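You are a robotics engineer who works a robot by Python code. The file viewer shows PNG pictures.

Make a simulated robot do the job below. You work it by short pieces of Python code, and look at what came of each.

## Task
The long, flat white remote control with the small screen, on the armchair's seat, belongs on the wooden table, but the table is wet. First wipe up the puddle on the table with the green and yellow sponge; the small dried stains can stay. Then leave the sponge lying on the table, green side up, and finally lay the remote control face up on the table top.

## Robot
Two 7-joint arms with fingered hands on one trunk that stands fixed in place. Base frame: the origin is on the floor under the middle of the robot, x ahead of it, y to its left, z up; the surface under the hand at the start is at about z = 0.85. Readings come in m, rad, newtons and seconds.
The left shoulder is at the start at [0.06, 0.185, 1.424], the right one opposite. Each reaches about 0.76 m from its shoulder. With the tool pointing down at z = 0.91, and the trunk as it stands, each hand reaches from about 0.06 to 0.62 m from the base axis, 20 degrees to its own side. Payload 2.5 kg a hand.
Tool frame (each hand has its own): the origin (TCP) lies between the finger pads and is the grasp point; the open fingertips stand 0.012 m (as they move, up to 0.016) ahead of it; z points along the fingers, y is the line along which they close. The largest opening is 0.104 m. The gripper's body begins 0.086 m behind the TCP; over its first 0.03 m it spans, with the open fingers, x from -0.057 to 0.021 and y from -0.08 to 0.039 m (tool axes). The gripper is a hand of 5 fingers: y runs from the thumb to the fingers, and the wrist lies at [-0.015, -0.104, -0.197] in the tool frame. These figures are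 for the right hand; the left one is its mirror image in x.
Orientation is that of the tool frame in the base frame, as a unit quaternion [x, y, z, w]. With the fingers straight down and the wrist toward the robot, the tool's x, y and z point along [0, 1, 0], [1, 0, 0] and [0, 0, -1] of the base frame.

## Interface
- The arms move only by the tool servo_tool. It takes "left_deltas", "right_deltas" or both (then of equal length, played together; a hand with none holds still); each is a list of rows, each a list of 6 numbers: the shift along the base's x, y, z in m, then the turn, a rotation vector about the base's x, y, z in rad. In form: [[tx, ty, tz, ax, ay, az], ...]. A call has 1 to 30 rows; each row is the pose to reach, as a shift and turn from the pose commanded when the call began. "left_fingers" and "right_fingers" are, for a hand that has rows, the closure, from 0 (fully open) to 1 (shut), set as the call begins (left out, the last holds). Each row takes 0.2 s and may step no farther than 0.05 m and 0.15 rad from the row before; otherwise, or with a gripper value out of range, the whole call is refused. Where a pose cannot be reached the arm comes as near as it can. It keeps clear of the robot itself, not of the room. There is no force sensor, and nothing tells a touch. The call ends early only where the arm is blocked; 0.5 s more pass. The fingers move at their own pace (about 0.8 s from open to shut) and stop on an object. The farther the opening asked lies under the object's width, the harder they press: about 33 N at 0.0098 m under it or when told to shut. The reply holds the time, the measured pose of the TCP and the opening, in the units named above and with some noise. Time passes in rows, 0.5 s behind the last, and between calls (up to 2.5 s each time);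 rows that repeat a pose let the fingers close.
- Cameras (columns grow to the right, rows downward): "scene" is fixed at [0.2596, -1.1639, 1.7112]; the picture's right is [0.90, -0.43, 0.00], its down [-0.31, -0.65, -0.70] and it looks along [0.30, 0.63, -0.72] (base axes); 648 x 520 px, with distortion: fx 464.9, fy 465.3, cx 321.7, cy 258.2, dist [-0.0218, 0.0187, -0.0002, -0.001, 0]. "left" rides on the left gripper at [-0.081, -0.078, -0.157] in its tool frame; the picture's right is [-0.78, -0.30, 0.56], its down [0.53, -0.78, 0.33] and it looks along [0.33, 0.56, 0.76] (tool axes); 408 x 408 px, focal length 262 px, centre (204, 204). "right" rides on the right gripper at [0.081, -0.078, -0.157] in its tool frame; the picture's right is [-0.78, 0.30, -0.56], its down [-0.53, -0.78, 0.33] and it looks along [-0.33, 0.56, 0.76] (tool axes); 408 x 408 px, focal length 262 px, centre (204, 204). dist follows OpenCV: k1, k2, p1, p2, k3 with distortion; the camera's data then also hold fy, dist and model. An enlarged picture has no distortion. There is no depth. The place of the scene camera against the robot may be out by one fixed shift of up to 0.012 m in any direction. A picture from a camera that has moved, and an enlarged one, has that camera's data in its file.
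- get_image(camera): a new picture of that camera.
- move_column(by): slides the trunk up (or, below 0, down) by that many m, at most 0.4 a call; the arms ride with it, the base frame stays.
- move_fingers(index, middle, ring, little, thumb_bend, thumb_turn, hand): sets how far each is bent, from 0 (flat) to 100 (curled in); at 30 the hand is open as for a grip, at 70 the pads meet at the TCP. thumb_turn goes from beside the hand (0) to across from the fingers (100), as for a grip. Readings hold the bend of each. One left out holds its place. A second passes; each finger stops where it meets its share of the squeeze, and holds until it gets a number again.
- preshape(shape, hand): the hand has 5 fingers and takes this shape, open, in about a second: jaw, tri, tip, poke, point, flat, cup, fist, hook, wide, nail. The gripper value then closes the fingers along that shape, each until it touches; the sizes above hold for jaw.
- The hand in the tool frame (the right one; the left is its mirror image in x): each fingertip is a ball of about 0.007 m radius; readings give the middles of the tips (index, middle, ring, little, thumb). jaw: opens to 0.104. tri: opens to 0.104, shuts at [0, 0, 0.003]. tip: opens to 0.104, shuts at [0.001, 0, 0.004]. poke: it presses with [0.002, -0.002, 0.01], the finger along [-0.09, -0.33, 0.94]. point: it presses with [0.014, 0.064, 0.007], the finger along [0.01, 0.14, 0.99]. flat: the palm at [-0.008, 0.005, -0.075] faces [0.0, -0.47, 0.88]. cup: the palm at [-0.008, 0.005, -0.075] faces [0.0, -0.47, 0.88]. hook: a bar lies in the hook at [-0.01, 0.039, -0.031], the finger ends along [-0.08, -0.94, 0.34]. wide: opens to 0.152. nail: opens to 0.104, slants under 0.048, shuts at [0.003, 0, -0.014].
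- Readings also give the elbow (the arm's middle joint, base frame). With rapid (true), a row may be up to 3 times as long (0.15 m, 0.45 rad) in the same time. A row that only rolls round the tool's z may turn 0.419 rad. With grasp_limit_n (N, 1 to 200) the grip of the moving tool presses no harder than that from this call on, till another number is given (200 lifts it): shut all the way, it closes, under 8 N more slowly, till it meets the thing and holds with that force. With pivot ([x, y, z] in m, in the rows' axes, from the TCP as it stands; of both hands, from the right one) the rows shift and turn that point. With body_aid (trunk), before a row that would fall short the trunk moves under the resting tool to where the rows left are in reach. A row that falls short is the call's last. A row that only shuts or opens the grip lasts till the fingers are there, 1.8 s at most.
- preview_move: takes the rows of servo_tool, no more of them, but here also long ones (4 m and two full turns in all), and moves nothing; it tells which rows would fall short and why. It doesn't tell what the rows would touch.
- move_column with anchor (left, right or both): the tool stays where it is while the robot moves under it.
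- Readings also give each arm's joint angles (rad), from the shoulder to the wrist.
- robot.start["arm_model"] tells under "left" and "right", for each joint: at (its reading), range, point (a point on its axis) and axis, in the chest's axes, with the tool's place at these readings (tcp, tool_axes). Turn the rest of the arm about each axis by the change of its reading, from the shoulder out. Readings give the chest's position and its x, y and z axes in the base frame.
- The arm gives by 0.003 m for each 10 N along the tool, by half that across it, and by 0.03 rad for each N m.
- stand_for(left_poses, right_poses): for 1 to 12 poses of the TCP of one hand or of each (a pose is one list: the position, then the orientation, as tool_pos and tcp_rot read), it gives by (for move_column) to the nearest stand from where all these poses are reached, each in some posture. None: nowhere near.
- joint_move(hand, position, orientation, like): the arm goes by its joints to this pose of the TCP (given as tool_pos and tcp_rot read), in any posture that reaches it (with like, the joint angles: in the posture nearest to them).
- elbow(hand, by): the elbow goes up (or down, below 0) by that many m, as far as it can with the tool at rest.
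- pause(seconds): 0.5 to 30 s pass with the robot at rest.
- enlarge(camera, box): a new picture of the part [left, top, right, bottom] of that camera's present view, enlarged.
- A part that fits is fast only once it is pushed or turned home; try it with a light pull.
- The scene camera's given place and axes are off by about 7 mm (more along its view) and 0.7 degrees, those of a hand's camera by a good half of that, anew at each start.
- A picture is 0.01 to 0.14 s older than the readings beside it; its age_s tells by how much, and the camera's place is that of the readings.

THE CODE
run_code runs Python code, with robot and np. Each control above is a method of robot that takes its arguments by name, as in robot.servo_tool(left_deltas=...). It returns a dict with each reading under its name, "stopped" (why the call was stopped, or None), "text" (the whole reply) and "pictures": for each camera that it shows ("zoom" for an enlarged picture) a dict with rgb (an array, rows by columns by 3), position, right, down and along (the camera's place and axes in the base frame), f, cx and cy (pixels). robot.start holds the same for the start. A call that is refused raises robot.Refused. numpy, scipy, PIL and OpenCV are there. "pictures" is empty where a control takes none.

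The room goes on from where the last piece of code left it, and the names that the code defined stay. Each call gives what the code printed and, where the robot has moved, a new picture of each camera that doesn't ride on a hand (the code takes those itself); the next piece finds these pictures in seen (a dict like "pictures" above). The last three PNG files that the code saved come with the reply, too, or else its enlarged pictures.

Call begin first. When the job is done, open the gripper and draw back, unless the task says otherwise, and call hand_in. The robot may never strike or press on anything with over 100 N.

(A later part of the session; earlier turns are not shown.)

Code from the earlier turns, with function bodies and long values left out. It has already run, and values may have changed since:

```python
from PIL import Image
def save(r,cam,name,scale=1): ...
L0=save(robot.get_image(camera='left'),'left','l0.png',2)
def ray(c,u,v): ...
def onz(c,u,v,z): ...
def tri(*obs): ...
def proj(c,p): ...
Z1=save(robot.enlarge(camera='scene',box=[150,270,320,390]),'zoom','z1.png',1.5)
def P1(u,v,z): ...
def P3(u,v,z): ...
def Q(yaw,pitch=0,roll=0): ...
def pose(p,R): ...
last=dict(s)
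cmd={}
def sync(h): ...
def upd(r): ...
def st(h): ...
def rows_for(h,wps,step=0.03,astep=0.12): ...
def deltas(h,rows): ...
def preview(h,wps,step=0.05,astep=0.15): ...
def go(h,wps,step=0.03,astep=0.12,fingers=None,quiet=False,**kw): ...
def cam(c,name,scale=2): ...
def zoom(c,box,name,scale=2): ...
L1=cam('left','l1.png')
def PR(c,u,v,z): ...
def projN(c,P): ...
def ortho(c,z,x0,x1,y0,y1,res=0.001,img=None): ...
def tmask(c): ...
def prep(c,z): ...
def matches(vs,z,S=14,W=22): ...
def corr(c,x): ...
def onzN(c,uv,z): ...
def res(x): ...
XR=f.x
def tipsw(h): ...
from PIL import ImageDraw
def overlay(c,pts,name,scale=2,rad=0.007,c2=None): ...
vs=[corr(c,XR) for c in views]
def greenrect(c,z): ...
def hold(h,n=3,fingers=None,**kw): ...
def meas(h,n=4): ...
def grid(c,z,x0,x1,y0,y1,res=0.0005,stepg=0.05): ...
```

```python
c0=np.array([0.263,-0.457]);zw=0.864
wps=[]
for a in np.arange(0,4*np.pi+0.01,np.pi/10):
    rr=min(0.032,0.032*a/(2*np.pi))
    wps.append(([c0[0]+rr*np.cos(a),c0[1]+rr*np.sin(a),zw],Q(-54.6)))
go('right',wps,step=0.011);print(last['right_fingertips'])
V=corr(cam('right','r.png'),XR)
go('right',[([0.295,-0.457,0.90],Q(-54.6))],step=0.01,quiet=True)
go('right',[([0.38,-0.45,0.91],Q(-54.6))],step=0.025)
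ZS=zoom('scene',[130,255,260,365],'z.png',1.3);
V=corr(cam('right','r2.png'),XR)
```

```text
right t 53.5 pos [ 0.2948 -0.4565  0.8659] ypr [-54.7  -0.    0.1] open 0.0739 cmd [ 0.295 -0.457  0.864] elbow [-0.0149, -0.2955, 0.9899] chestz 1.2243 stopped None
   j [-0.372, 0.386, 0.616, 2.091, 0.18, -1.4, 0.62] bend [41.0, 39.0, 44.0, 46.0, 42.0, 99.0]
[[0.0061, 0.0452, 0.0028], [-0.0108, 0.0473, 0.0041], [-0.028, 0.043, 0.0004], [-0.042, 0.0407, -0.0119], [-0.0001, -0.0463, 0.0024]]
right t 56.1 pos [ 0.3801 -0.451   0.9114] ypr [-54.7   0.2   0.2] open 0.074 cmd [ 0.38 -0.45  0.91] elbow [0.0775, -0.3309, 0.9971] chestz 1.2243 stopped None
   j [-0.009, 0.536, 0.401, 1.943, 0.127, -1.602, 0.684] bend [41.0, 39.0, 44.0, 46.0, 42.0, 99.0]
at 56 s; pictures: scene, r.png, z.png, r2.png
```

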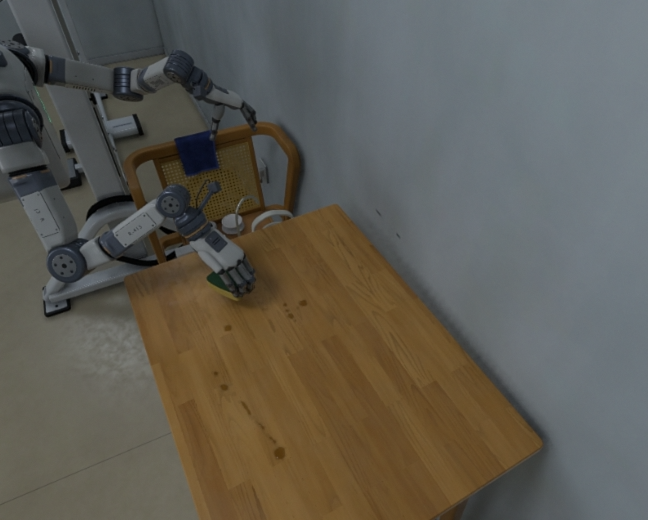

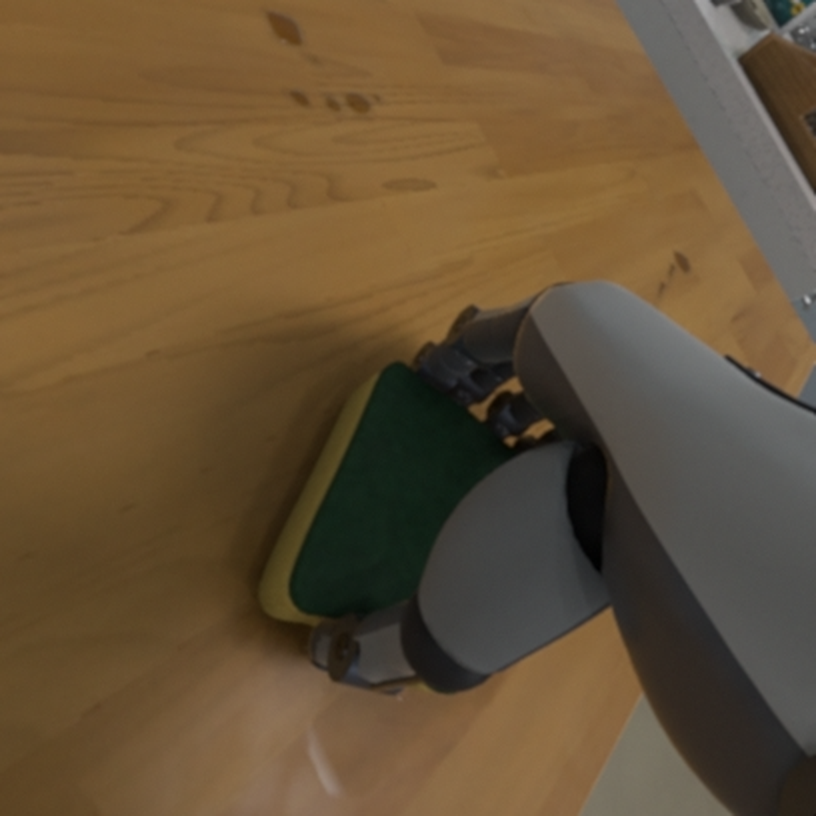

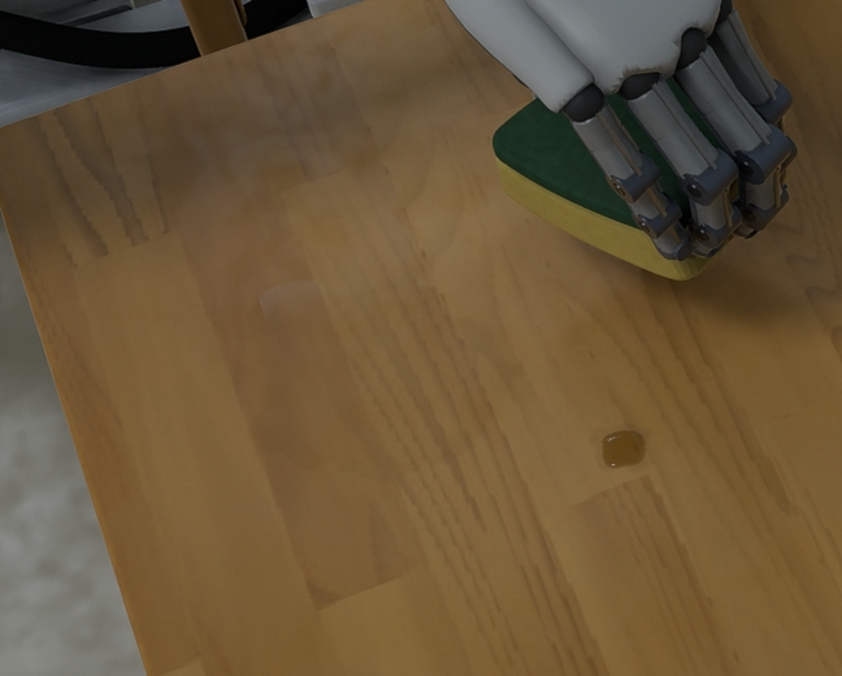

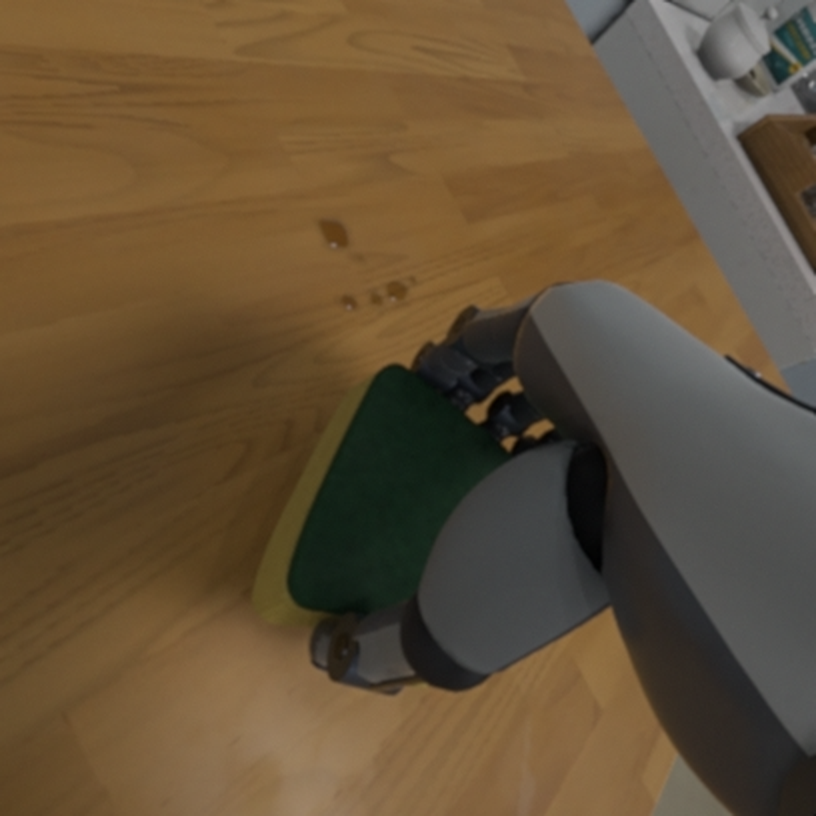

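```python
q=Q(-54.6);zw=0.8635
go('right',[([0.235,-0.395,0.90],q),([0.235,-0.395,0.875],q)],step=0.025,quiet=True)
go('right',[([0.235,-0.395,zw],q)],step=0.004)
wps=[([x,y,zw],q) for x,y in [(0.225,-0.40),(0.225,-0.50),(0.255,-0.51),(0.255,-0.39),(0.29,-0.40),(0.29,-0.51),(0.335,-0.53),(0.345,-0.545),(0.33,-0.52)]]
go('right',wps,step=0.01);print(last['right_fingertips'])
go('right',[([0.33,-0.52,0.90],q)],step=0.01,quiet=True)
go('right',[([0.42,-0.47,0.91],q)],step=0.025)
ZS=zoom('scene',[130,255,260,365],'z.png',1.3);
```

```text
right t 59.0 pos [ 0.2342 -0.3959  0.867 ] ypr [-54.6  -0.1   0.2] open 0.074 cmd [ 0.235  -0.395   0.8635] elbow [-0.0825, -0.256, 1.005] chestz 1.2232 stopped None
   j [-0.651, 0.218, 0.585, 2.391, 0.101, -1.368, 0.716] bend [41.0, 39.0, 44.0, 46.0, 42.0, 99.0]
right t 70.6 pos [ 0.3293 -0.5202  0.866 ] ypr [-54.7   0.1   0.1] open 0.0739 cmd [ 0.33   -0.52    0.8635] elbow [0.0171, -0.3465, 1.0096] chestz 1.2243 stopped None
   j [-0.265, 0.602, 0.59, 1.792, 0.304, -1.299, 0.618] bend [41.0, 39.0, 44.0, 46.0, 42.0, 99.0]
[[0.0057, 0.0452, 0.0031], [-0.0108, 0.0473, 0.0041], [-0.028, 0.043, 0.0004], [-0.042, 0.0407, -0.0119], [-0.0001, -0.0463, 0.0024]]
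right t 73.3 pos [ 0.4203 -0.4699  0.9118] ypr [-54.6   0.2   0.2] open 0.074 cmd [ 0.42 -0.47  0.91] elbow [0.1029, -0.3578, 1.022] chestz 1.2238 stopped None
   j [0.119, 0.677, 0.253, 1.738, 0.204, -1.527, 0.771] bend [41.0, 39.0, 44.0, 46.0, 42.0, 99.0]
at 73 s; pictures: scene, z.png
```

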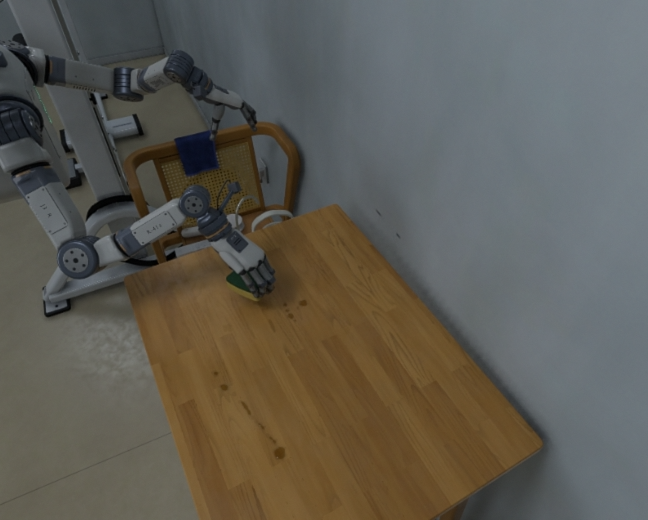

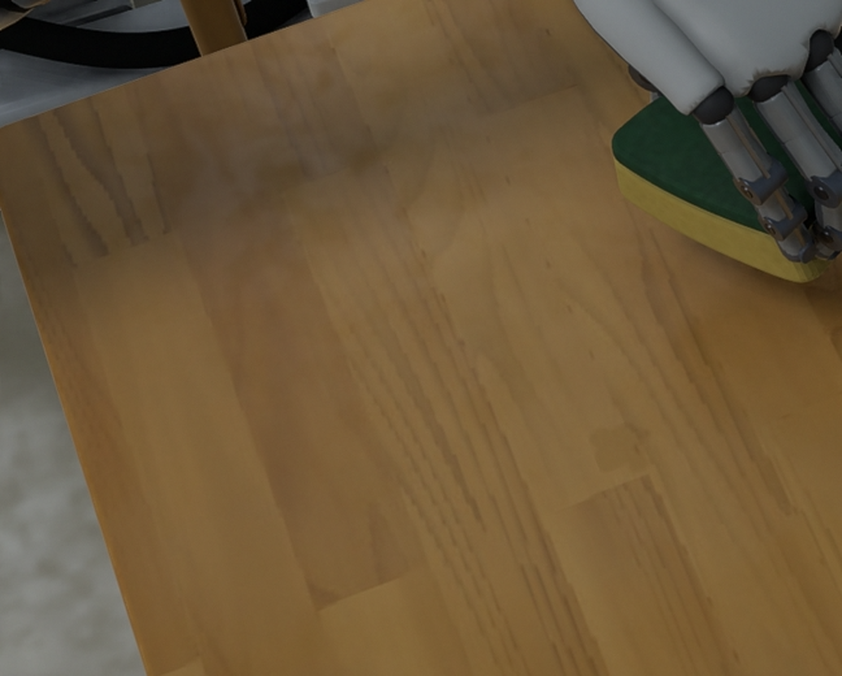

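```python
ZA=zoom('scene',[190,270,370,480],'z.png',1.3)
Image.fromarray(np.hstack([grid(vs[5],0.848,0.2,0.56,-0.9,-0.48,0.0006),grid(ZA,0.848,0.2,0.56,-0.9,-0.48,0.0006)])).save('g.png')
for p,yaw in [((0.505,-0.53),-40),((0.49,-0.52),-40),((0.28,-0.66),-65),((0.30,-0.71),-65),((0.305,-0.74),-65),((0.31,-0.76),-65),((0.315,-0.78),-65)]:
    print(p,robot.stand_for(right_poses=[pose([p[0],p[1],0.864],Q(yaw))])['text'])
```

```text
(0.505, -0.53) by: -0.1
(0.49, -0.52) by: -0.1
(0.28, -0.66) by: -0.1
(0.3, -0.71) by: -0.1
(0.305, -0.74) by: -0.2
(0.31, -0.76) by: None
(0.315, -0.78) by: None
at 73 s; pictures: scene, z.png, g.png
```

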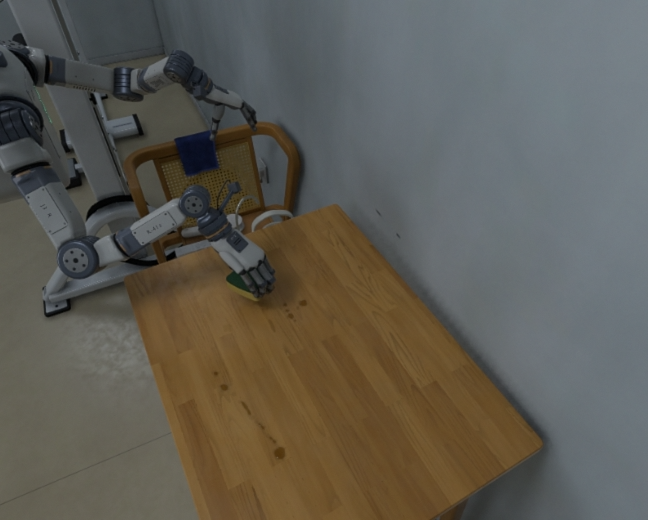

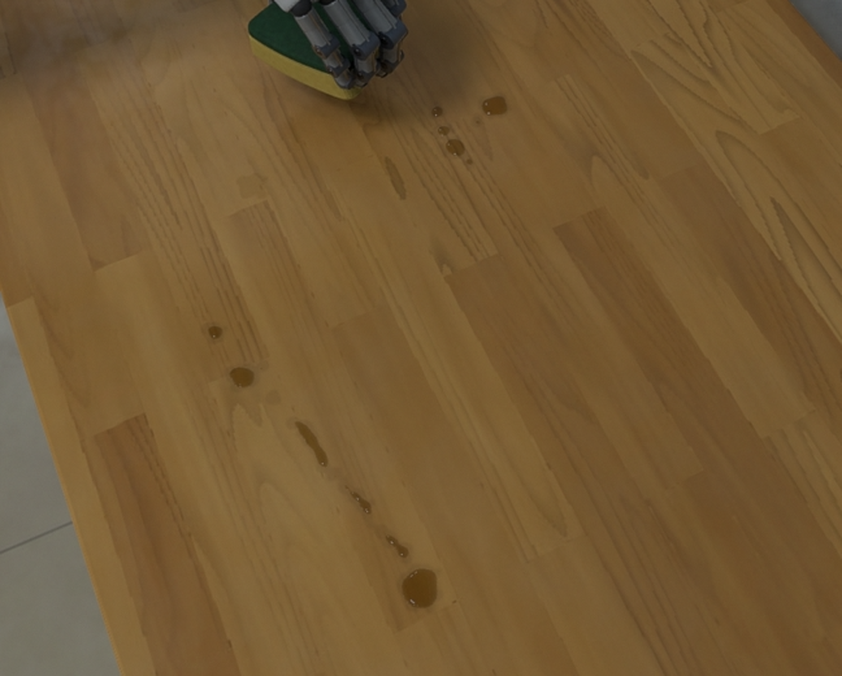

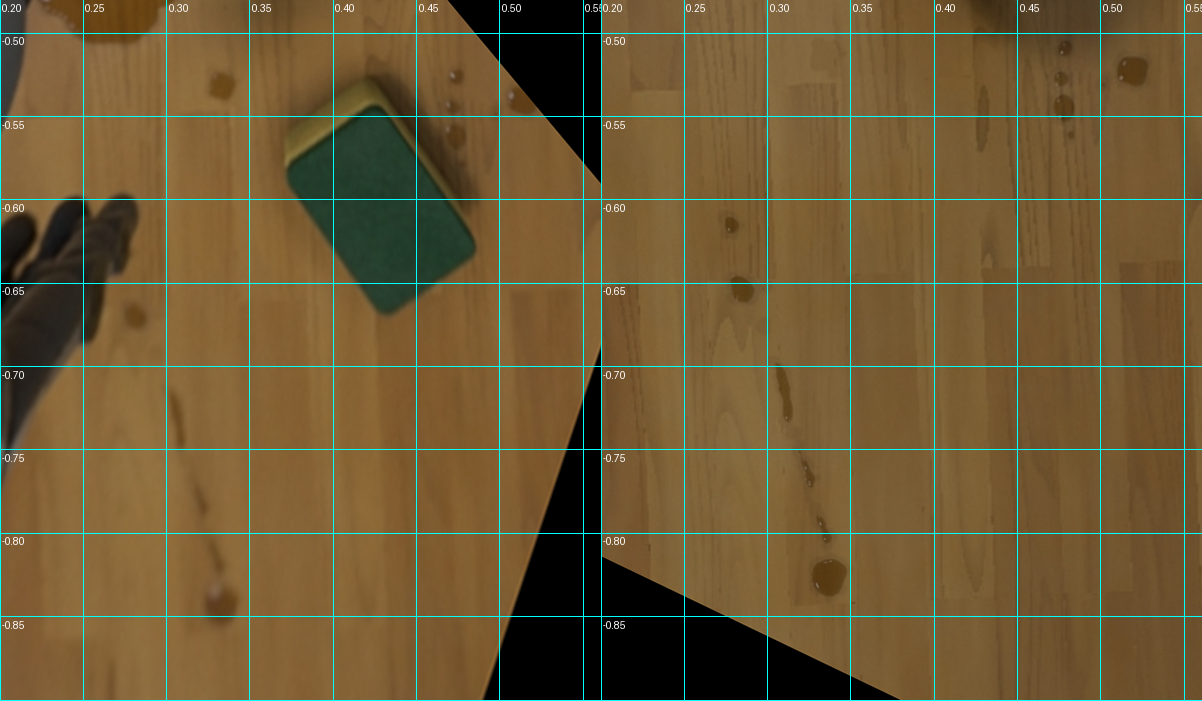

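```python
go('right',[([0.46,-0.51,0.90],Q(-45))],step=0.025)
pc=cmd['right']
r=upd(robot.move_column(by=-0.1,anchor='right'));sync('left');st('right');st('left')
q=Q(-45)
preview('right',[([0.47,-0.52,0.864],q),([0.51,-0.535,0.864],q),([0.475,-0.56,0.864],q),([0.43,-0.57,0.864],q),([0.28,-0.62,0.9],Q(-65)),([0.283,-0.665,0.864],Q(-65)),([0.305,-0.73,0.864],Q(-65)),([0.315,-0.76,0.864],Q(-65))],step=0.03);
```

```text
right t 74.5 pos [ 0.4598 -0.5097  0.9026] ypr [-44.8   0.5   0.1] open 0.074 cmd [ 0.46 -0.51  0.9 ] elbow [0.1347, -0.3694, 1.0401] chestz 1.2238 stopped None
   j [0.278, 0.747, 0.197, 1.417, 0.346, -1.299, 0.52] bend [41.0, 39.0, 44.0, 46.0, 42.0, 99.0]
right t 76.6 pos [ 0.4591 -0.5113  0.9021] ypr [-44.8   0.3   0.2] open 0.074 cmd [ 0.46 -0.51  0.9 ] elbow [0.1482, -0.3928, 0.9797] chestz 1.1262 stopped None
   j [0.44, 0.86, 0.188, 1.524, 0.426, -1.562, 0.503] bend [41.0, 39.0, 44.0, 46.0, 42.0, 99.0]
left t 76.6 pos [ 0.5294 -0.043   0.9296] ypr [-0.   0.1 -0.1] open 0.1036 cmd [ 0.5294 -0.043   0.9296] elbow [0.3089, 0.1807, 1.0196] chestz 1.1262 stopped None
   j [1.117, 0.04, -0.951, 1.456, 0.405, -1.702, 0.946] bend [30.0, 30.0, 30.0, 30.0, 30.0, 97.0]
every row is in reach
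right fingertips at the last pose, as now bent (base frame): [[0.338, -0.798, 0.863], [0.324, -0.807, 0.862], [0.306, -0.81, 0.866], [0.293, -0.815, 0.878], [0.294, -0.717, 0.864]]
at 77 s; pictures: scene
```

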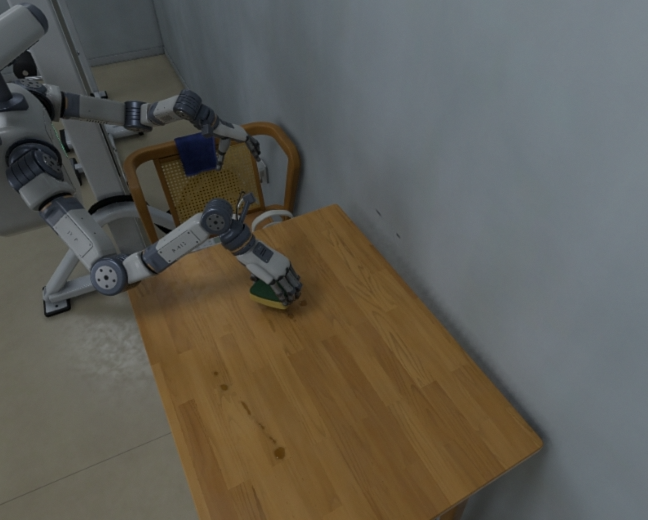

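```python
q=Q(-45);zw=0.8635
go('right',[([0.46,-0.51,0.875],q)],step=0.012,quiet=True)
go('right',[([0.46,-0.51,zw],q)],step=0.004)
go('right',[([x,y,zw],q) for x,y in [(0.485,-0.525),(0.515,-0.535),(0.48,-0.56),(0.435,-0.565),(0.48,-0.55),(0.51,-0.535),(0.47,-0.535),(0.435,-0.565)]],step=0.01)
go('right',[([0.435,-0.565,0.89],q)],step=0.01,quiet=True)
go('right',[([0.36,-0.62,0.89],Q(-58))],step=0.025)
ZA=zoom('scene',[190,270,370,480],'z.png',1.3)
```

```text
right t 78.9 pos [ 0.4585 -0.51    0.8659] ypr [-44.8   0.2   0.2] open 0.074 cmd [ 0.46   -0.51    0.8635] elbow [0.1405, -0.3847, 0.9651] chestz 1.1262 stopped None
   j [0.361, 0.82, 0.201, 1.501, 0.4, -1.468, 0.515] bend [41.0, 39.0, 44.0, 46.0, 42.0, 99.0]
right t 86.6 pos [ 0.4348 -0.5643  0.867 ] ypr [-44.8   0.2   0.2] open 0.0739 cmd [ 0.435  -0.565   0.8635] elbow [0.1261, -0.4002, 0.9757] chestz 1.1262 stopped None
   j [0.302, 0.895, 0.318, 1.377, 0.494, -1.375, 0.377] bend [41.0, 39.0, 44.0, 46.0, 42.0, 98.0]
right t 88.7 pos [ 0.3587 -0.6202  0.8927] ypr [-57.7   0.2   0.5] open 0.0739 cmd [ 0.36 -0.62  0.89] elbow [0.0898, -0.4125, 0.982] chestz 1.1242 stopped None
   j [0.086, 0.965, 0.616, 1.442, 0.49, -1.473, 0.443] bend [41.0, 39.0, 44.0, 46.0, 42.0, 99.0]
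at 89 s; pictures: scene, z.png
```

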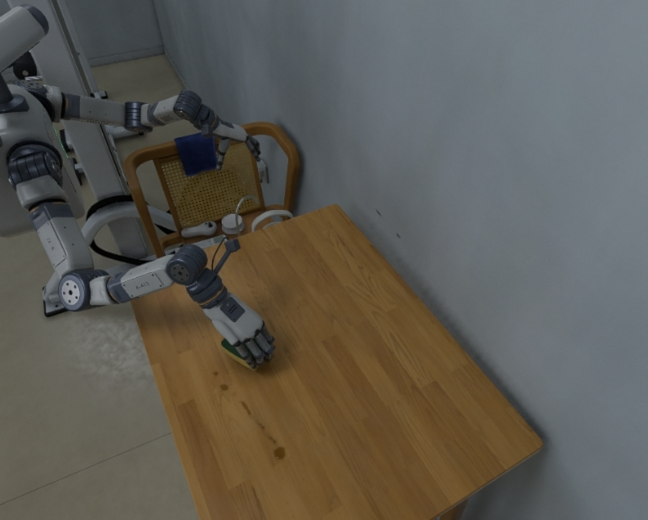

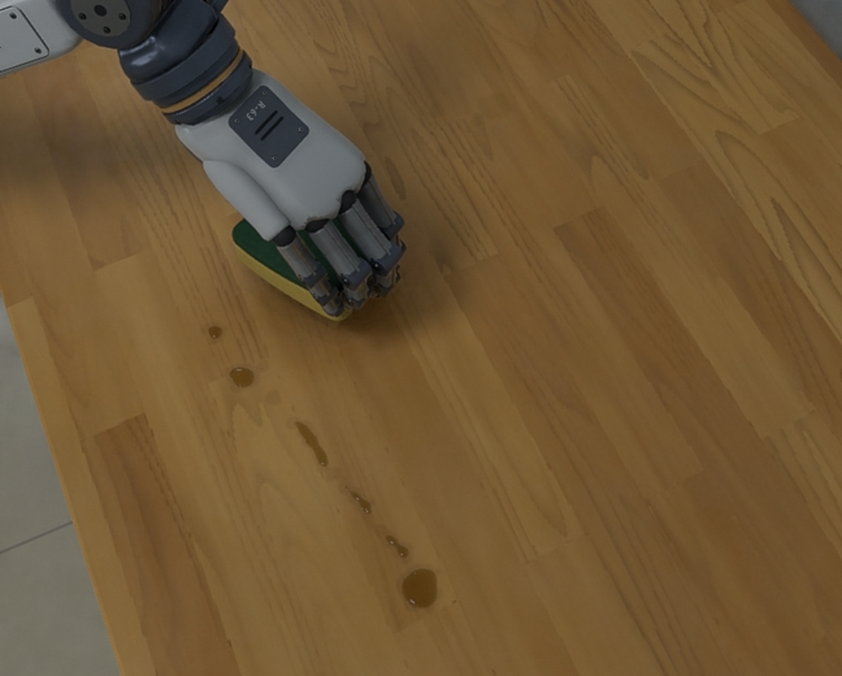

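```python
for pitch in (0,-5,-8):
    q=Q(-67,pitch)
    print(pitch)
    preview('right',[([0.28,-0.625,0.88],q),([0.283,-0.665,0.864],q),([0.305,-0.73,0.864],q)]+[([0.305+0.0025*i,-0.73-0.01*i,0.864],q) for i in range(1,11)],step=0.2,astep=0.3);
```

```text
0
right hand would fall short: row 7, 8, 9, 10, 11, 12, 13 (row 7: the arm is stretched; short by 0.006 m and 0.0 rad; no clear posture reaches the last pose from here; with body_aid the robot looks for a place from which the rows are in reach)
right fingertips at the last pose, as now bent (base frame): [[0.352, -0.869, 0.863], [0.337, -0.877, 0.862], [0.32, -0.88, 0.866], [0.306, -0.884, 0.878], [0.312, -0.786, 0.864]]
-5
right hand would fall short: row 9, 10, 11, 12, 13 (row 9: the arm is stretched; short by 0.011 m and 0.0 rad; no clear posture reaches the last pose from here; with body_aid the robot looks for a place from which the rows are in reach)
right fingertips at the last pose, as now bent (base frame): [[0.352, -0.869, 0.867], [0.337, -0.878, 0.866], [0.32, -0.879, 0.87], [0.306, -0.883, 0.881], [0.312, -0.787, 0.86]]
-8
right hand would fall short: row 9, 10, 11, 12, 13 (row 9: the arm is stretched; short by 0.004 m and 0.0 rad; no clear posture reaches the last pose from here; with body_aid the robot looks for a place from which the rows are in reach)
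right fingertips at the last pose, as now bent (base frame): [[0.352, -0.869, 0.869], [0.337, -0.878, 0.868], [0.319, -0.879, 0.872], [0.306, -0.882, 0.883], [0.312, -0.787, 0.858]]
at 89 s; pictures: scene
```

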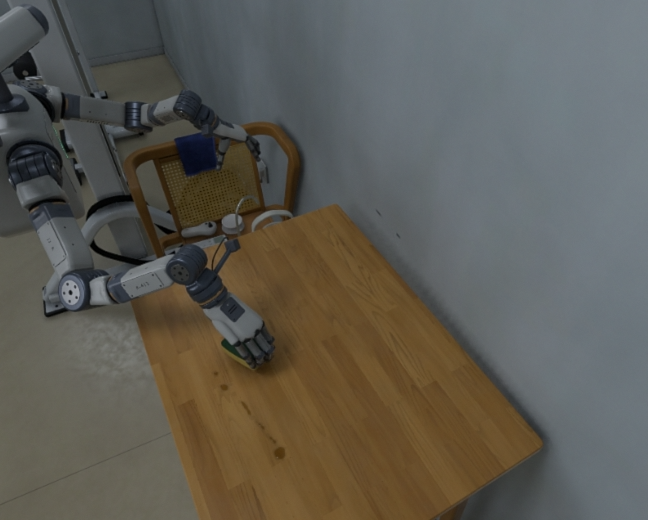

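```python
q=Q(-67);zw=0.863
go('right',[([0.28,-0.62,0.89],q),([0.28,-0.62,0.875],q)],step=0.02)
go('right',[([0.28,-0.62,zw],q)],step=0.004)
go('right',[([x,y,zw],q) for x,y in [(0.285,-0.665),(0.305,-0.72),(0.314,-0.757),(0.305,-0.72),(0.314,-0.757),(0.305,-0.72),(0.285,-0.665),(0.28,-0.62)]],step=0.01)
go('right',[([0.28,-0.62,0.89],q)],step=0.01,quiet=True)
go('right',[([0.40,-0.58,0.89],Q(-55))],step=0.025)
ZA=zoom('scene',[190,270,370,480],'z.png',1.3)
```

```text
right t 90.1 pos [ 0.2781 -0.6195  0.8777] ypr [-66.9   0.    0.4] open 0.0739 cmd [ 0.28  -0.62   0.875] elbow [0.0454, -0.3877, 0.945] chestz 1.1242 stopped None
   j [-0.155, 0.798, 0.925, 1.674, 0.389, -1.571, 0.466] bend [41.0, 39.0, 44.0, 46.0, 42.0, 99.0]
right t 91.0 pos [ 0.2806 -0.6203  0.8675] ypr [-66.9  -0.2   0.2] open 0.074 cmd [ 0.28  -0.62   0.863] elbow [0.0451, -0.3844, 0.9454] chestz 1.1242 stopped None
   j [-0.159, 0.78, 0.915, 1.662, 0.379, -1.541, 0.466] bend [41.0, 39.0, 44.0, 46.0, 42.0, 99.0]
right t 99.4 pos [ 0.2789 -0.6207  0.8662] ypr [-67.   -0.2   0.2] open 0.0739 cmd [ 0.28  -0.62   0.863] elbow [0.022, -0.4038, 0.9644] chestz 1.1252 stopped None
   j [-0.304, 0.848, 0.901, 1.662, 0.48, -1.48, 0.581] bend [41.0, 39.0, 44.0, 46.0, 42.0, 99.0]
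right t 102.0 pos [ 0.398  -0.5794  0.892 ] ypr [-55.    0.3  -0. ] open 0.0739 cmd [ 0.4  -0.58  0.89] elbow [0.0887, -0.4265, 1.011] chestz 1.1234 stopped None
   j [0.087, 1.114, 0.332, 1.492, 0.637, -1.421, 0.689] bend [41.0, 39.0, 44.0, 46.0, 42.0, 99.0]
at 102 s; pictures: scene, z.png
```

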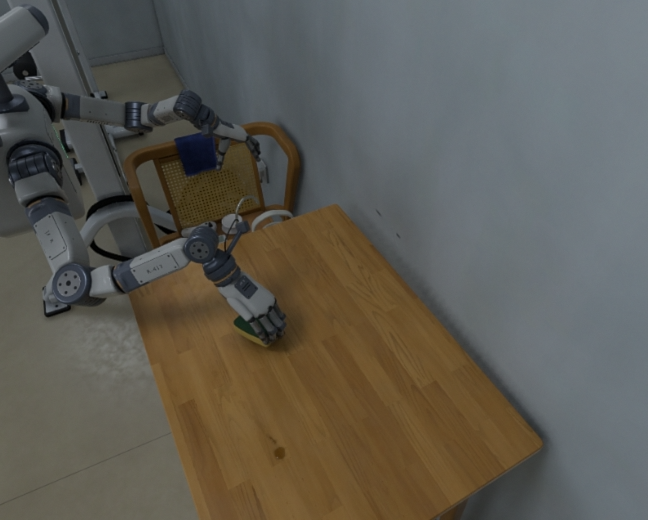

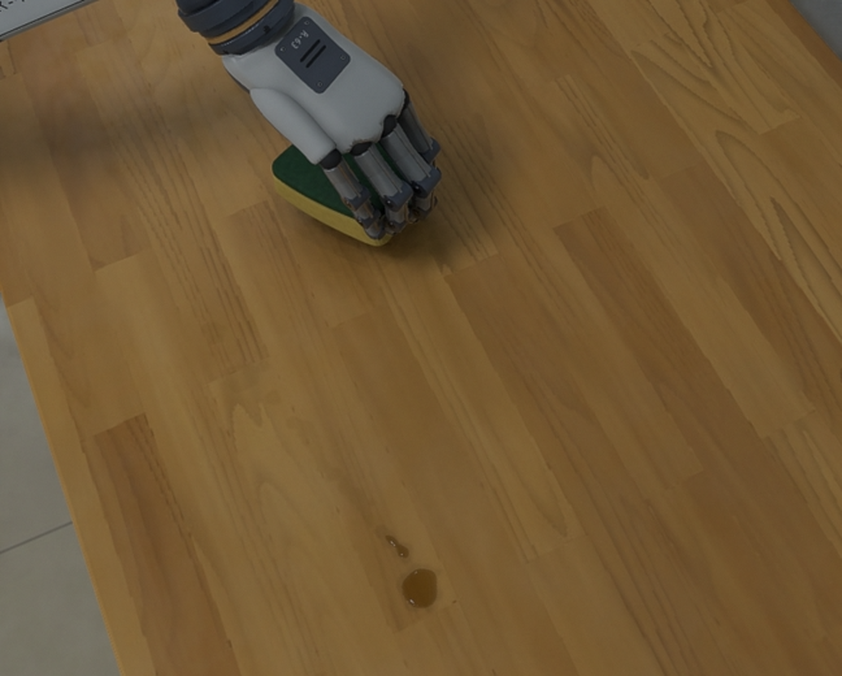

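```python
r=upd(robot.move_column(by=0.1));sync('left')
cmd['right']=(cmd['right'][0]+[0,0,0.1],cmd['right'][1]);st('right')
go('right',[([0.33,-0.53,0.99],Q(-50))],step=0.025)
V=corr(cam('right','r.png'),XR)
go('right',[([0.27,-0.58,0.99],Q(-45))],step=0.025)
V2=corr(cam('right','r2.png'),XR)
ZS=zoom('scene',[130,255,260,365],'z.png',1.3);
print(projN(V,np.array([[.26,-.46,.848]]))[0]*2,projN(V2,np.array([[.26,-.46,.848]]))[0]*2)
```

```text
right t 103.7 pos [ 0.3977 -0.5785  0.9911] ypr [-55.    0.2   0.1] open 0.0739 cmd [ 0.4  -0.58  0.99] elbow [0.0887, -0.4308, 1.1131] chestz 1.2237 stopped None
   j [0.082, 1.11, 0.332, 1.491, 0.634, -1.415, 0.691] bend [41.0, 39.0, 44.0, 46.0, 42.0, 99.0]
right t 105.0 pos [ 0.3285 -0.5296  0.9916] ypr [-50.   -0.2   0.2] open 0.0739 cmd [ 0.33 -0.53  0.99] elbow [0.025, -0.4042, 1.0693] chestz 1.2237 stopped None
   j [-0.316, 0.892, 0.791, 1.93, 0.623, -1.567, 0.6] bend [41.0, 39.0, 44.0, 46.0, 42.0, 99.0]
right t 106.2 pos [ 0.2688 -0.5814  0.9928] ypr [-45.   -0.    0.4] open 0.0739 cmd [ 0.27 -0.58  0.99] elbow [-0.0049, -0.3949, 1.0637] chestz 1.2237 stopped None
   j [-0.436, 0.803, 1.1, 1.82, 0.768, -1.503, 0.225] bend [41.0, 39.0, 44.0, 46.0, 42.0, 99.0]
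[[171.4992 761.3643]] [[-20.2967 681.4299]]
at 106 s; pictures: scene, r.png, r2.png, z.png
```

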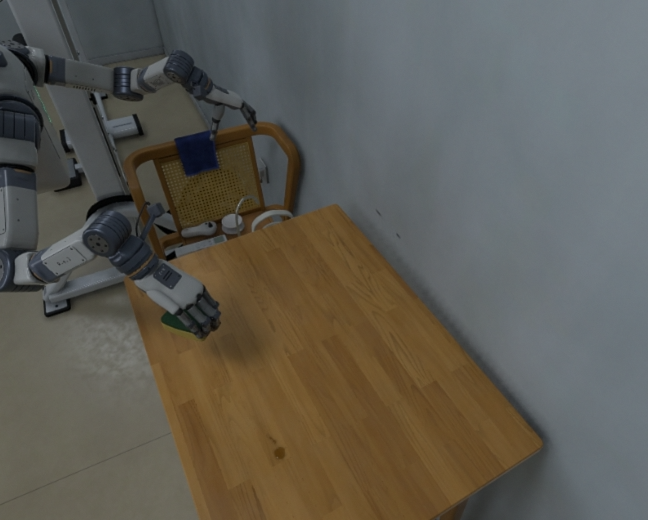

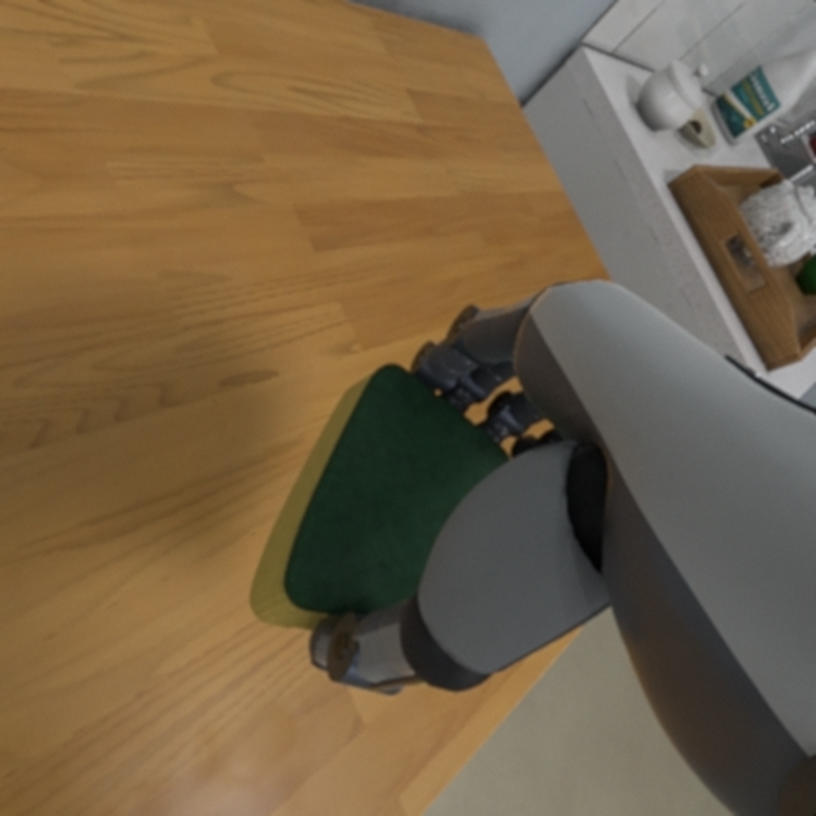

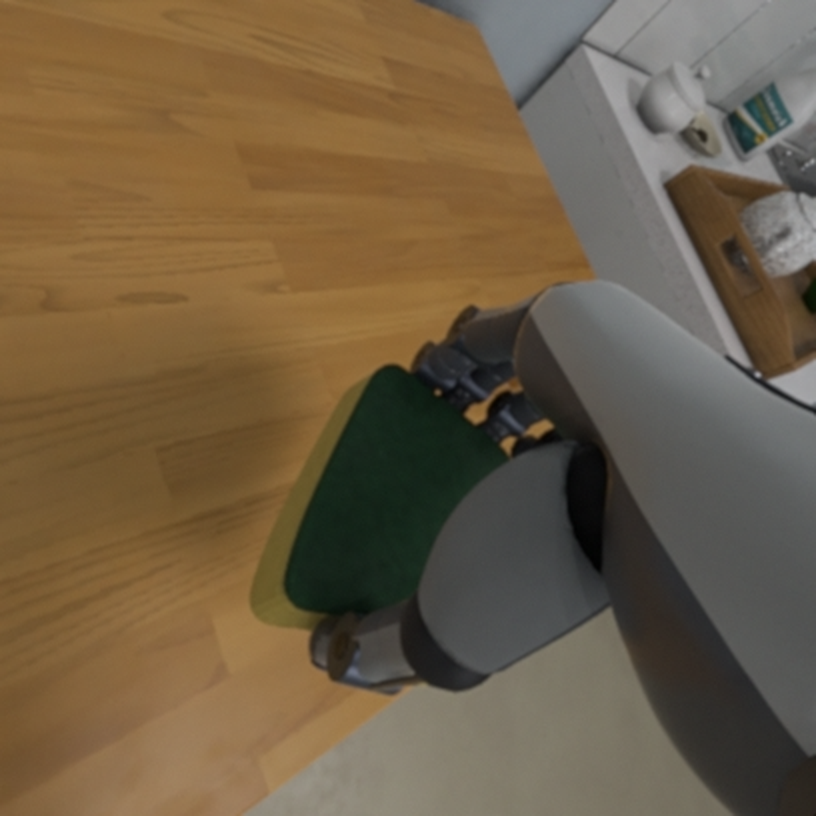

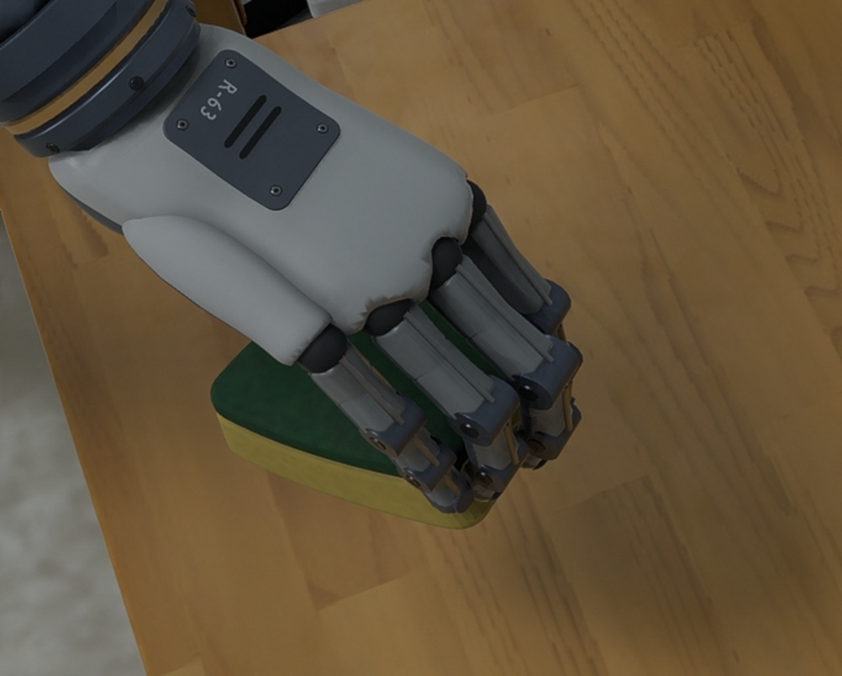

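```python
go('right',[([0.31,-0.46,0.985],Q(-45))],step=0.025)
V=corr(cam('right','r.png'),XR);print(projN(V,np.array([[.26,-.46,.848],[.22,-.39,.848]]))[0]*2)
q=Q(-54.6)
go('right',[([0.426,-0.576,0.93],q),([0.426,-0.576,0.88],q)],step=0.025)
ZS=zoom('scene',[130,255,260,365],'z.png',1.3);
```

```text
right t 107.9 pos [ 0.3084 -0.4614  0.9864] ypr [-45.    0.    0.3] open 0.0739 cmd [ 0.31  -0.46   0.985] elbow [0.0008, -0.3821, 1.048] chestz 1.2235 stopped None
   j [-0.393, 0.761, 0.803, 2.224, 0.604, -1.665, 0.635] bend [41.0, 39.0, 44.0, 46.0, 42.0, 99.0]
[[286.1941 640.1283]
 [167.459  807.9179]]
right t 110.2 pos [ 0.4237 -0.5759  0.8814] ypr [-54.5   0.2   0.1] open 0.0739 cmd [ 0.426 -0.576  0.88 ] elbow [0.1152, -0.3985, 1.0662] chestz 1.2235 stopped None
   j [0.197, 0.895, 0.162, 1.253, 0.436, -1.155, 0.665] bend [41.0, 39.0, 44.0, 46.0, 42.0, 99.0]
at 110 s; pictures: scene, r.png, z.png
```

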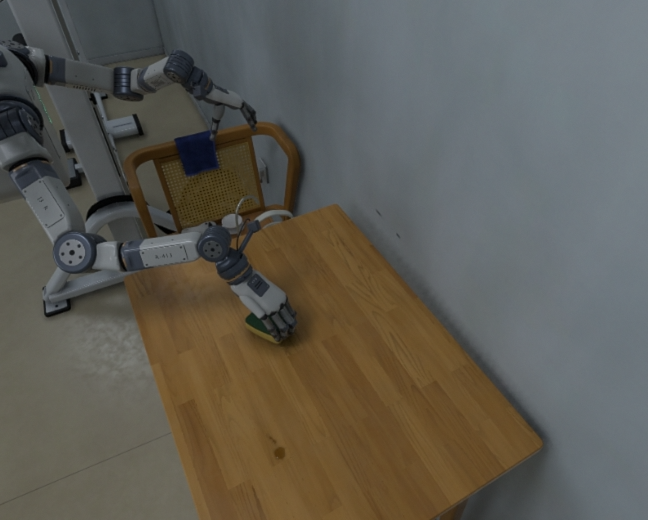

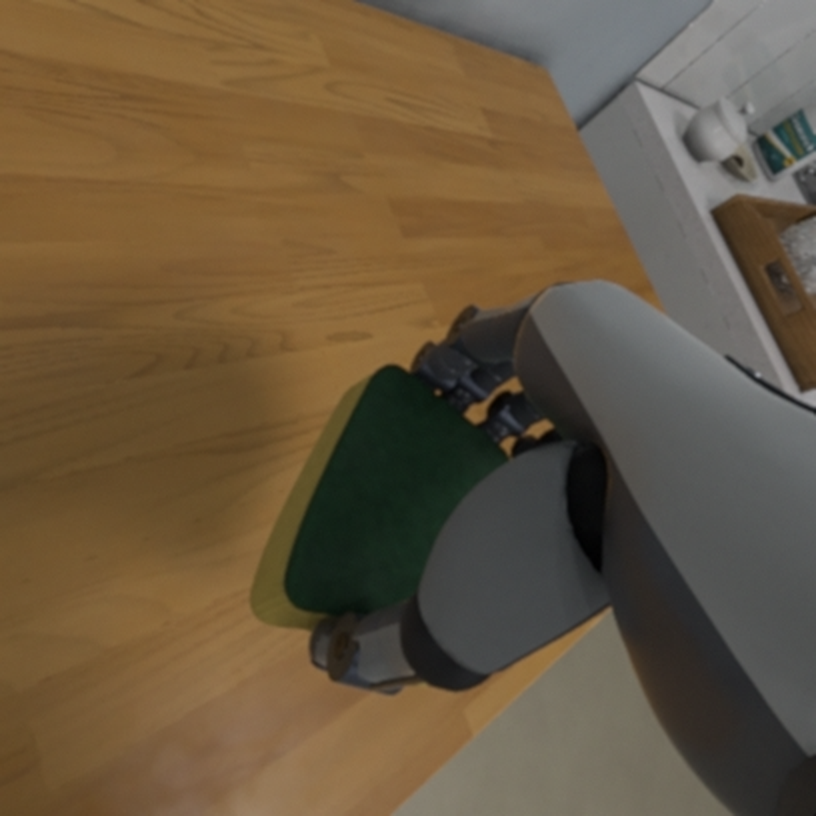

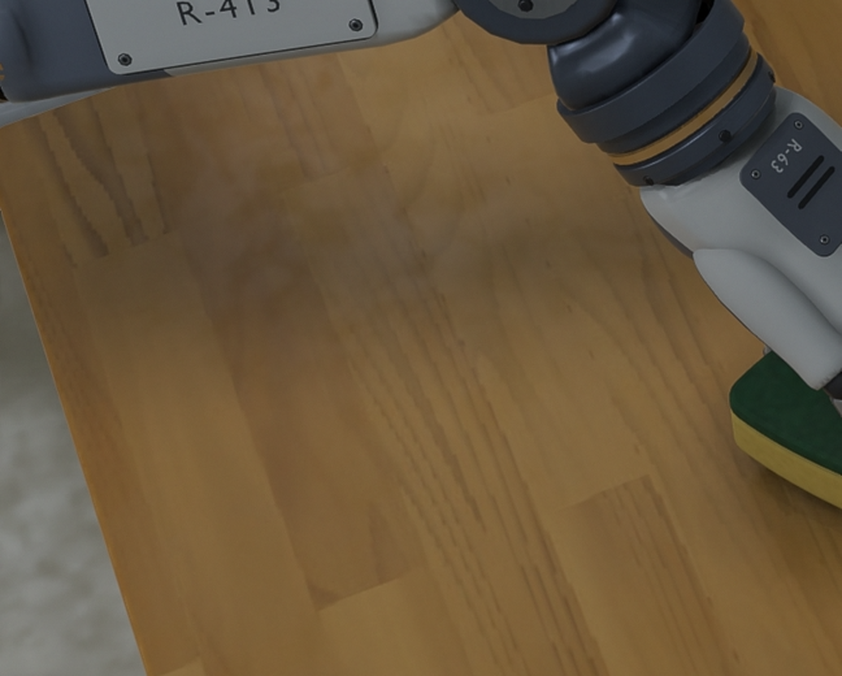

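```python
q=Q(-54.6)
go('right',[([0.426,-0.576,0.8665],q)],step=0.004)
hold('right',3,0.38);hold('right',4,0.1)
go('right',[([0.426,-0.576,0.90],q)],step=0.01,quiet=True)
go('right',[([0.40,-0.55,0.98],q)],step=0.025)
V=corr(cam('right','r.png'),XR);print(greenrect(V,0.878))
ZS=zoom('scene',[220,260,340,370],'z.png',1.3);
```

```text
right t 111.4 pos [ 0.4235 -0.5757  0.8696] ypr [-54.5   0.2   0.1] open 0.0739 cmd [ 0.426  -0.576   0.8665] elbow [0.1122, -0.3984, 1.0602] chestz 1.2235 stopped None
   j [0.201, 0.878, 0.15, 1.22, 0.421, -1.119, 0.663] bend [41.0, 39.0, 44.0, 46.0, 42.0, 99.0]
right t 117.0 pos [ 0.3983 -0.5494  0.9811] ypr [-54.6   0.1   0.1] open 0.137 cmd [ 0.4  -0.55  0.98] elbow [0.0876, -0.4193, 1.0901] chestz 1.2233 stopped None
   j [0.051, 1.025, 0.365, 1.621, 0.553, -1.485, 0.73] bend [20.0, 21.0, 19.0, 10.0, 0.0, 100.0]
[  0.419   -0.576    0.0928   0.0624 -55.3048]
at 117 s; pictures: scene, r.png, z.png
```

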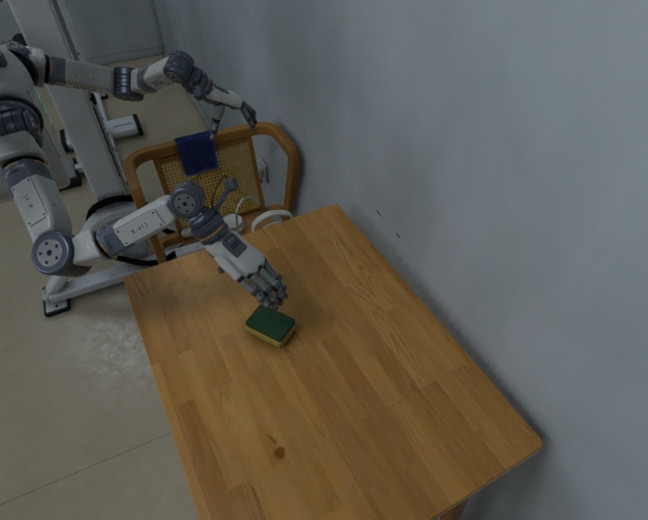

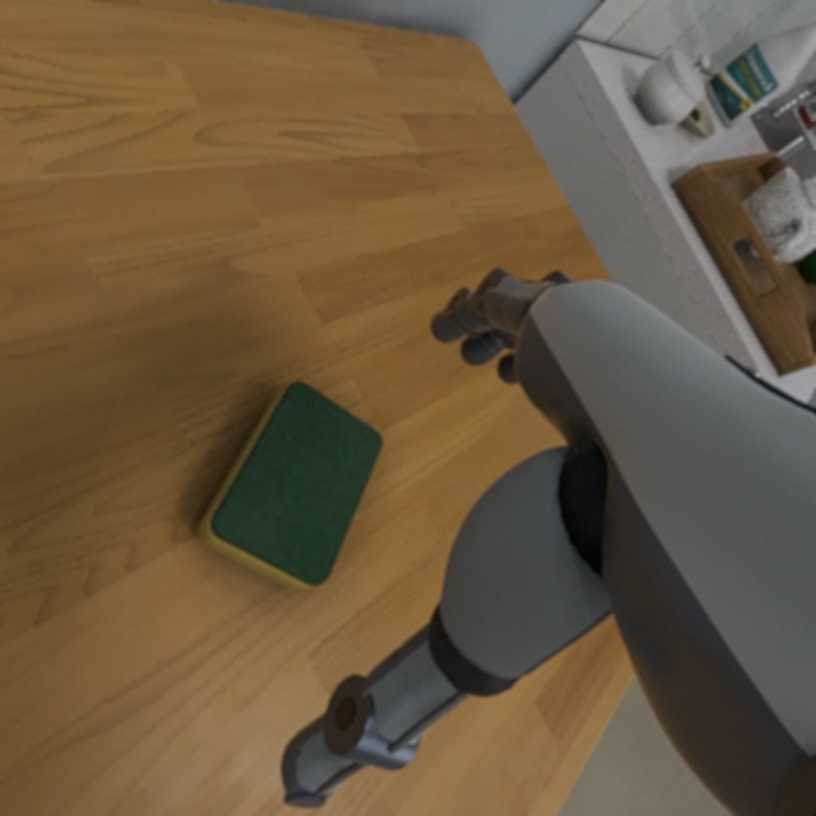

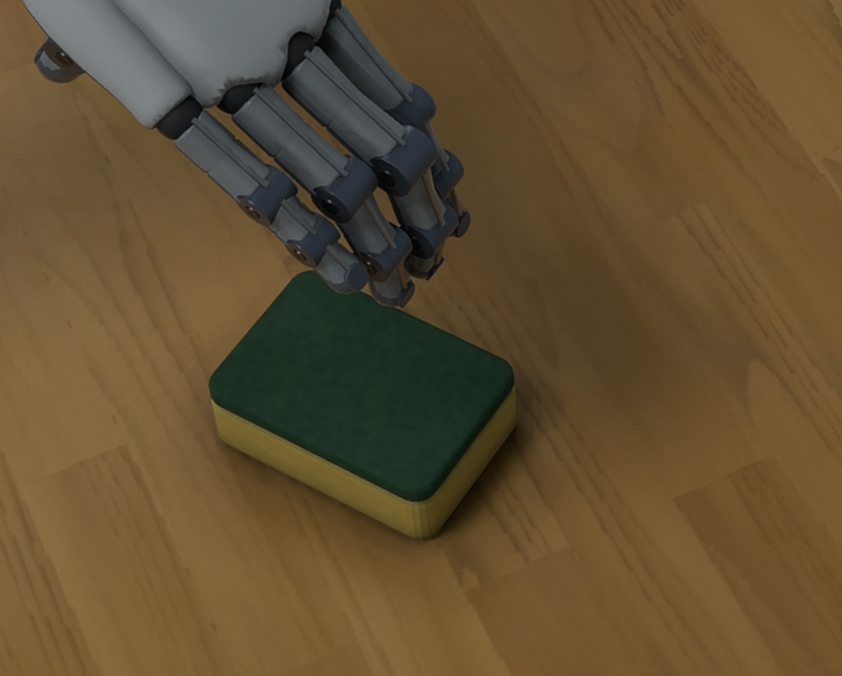

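```python
upd(robot.preshape(shape='jaw',hand='right'))
r=upd(robot.move_column(by=0.1));sync('left');sync('right');st('left')
lv=[L0,L1]
preview('left',[([0.36,0.10,1.05],Q(0))])
go('left',[([0.36,0.10,1.05],Q(0))],step=0.03)
upd(robot.pause(seconds=0.5))
lv.append(cam('left','l2.png'))
```

```text
left t 119.7 pos [ 0.5292 -0.041   1.1274] ypr [ 0.1  0.2 -0.1] open 0.1036 cmd [ 0.5292 -0.041   1.1274] elbow [0.3077, 0.1824, 1.2175] chestz 1.324 stopped None
   j [1.122, 0.04, -0.951, 1.456, 0.41, -1.705, 0.946] bend [30.0, 30.0, 30.0, 30.0, 30.0, 97.0]
every row is in reach
left fingertips at the last pose, as now bent (base frame): [[0.419, 0.093, 1.049], [0.42, 0.11, 1.048], [0.421, 0.127, 1.052], [0.417, 0.142, 1.071], [0.302, 0.1, 1.049]]
left t 121.8 pos [0.3601 0.0997 1.0519] ypr [ 0.   0.  -0.2] open 0.1037 cmd [0.36 0.1  1.05] elbow [0.2054, 0.3586, 1.1777] chestz 1.324 stopped None
   j [0.717, 0.764, -1.066, 2.435, 0.412, -1.747, 1.26] bend [30.0, 30.0, 30.0, 30.0, 30.0, 97.0]
at 122 s; pictures: scene, l2.png
```

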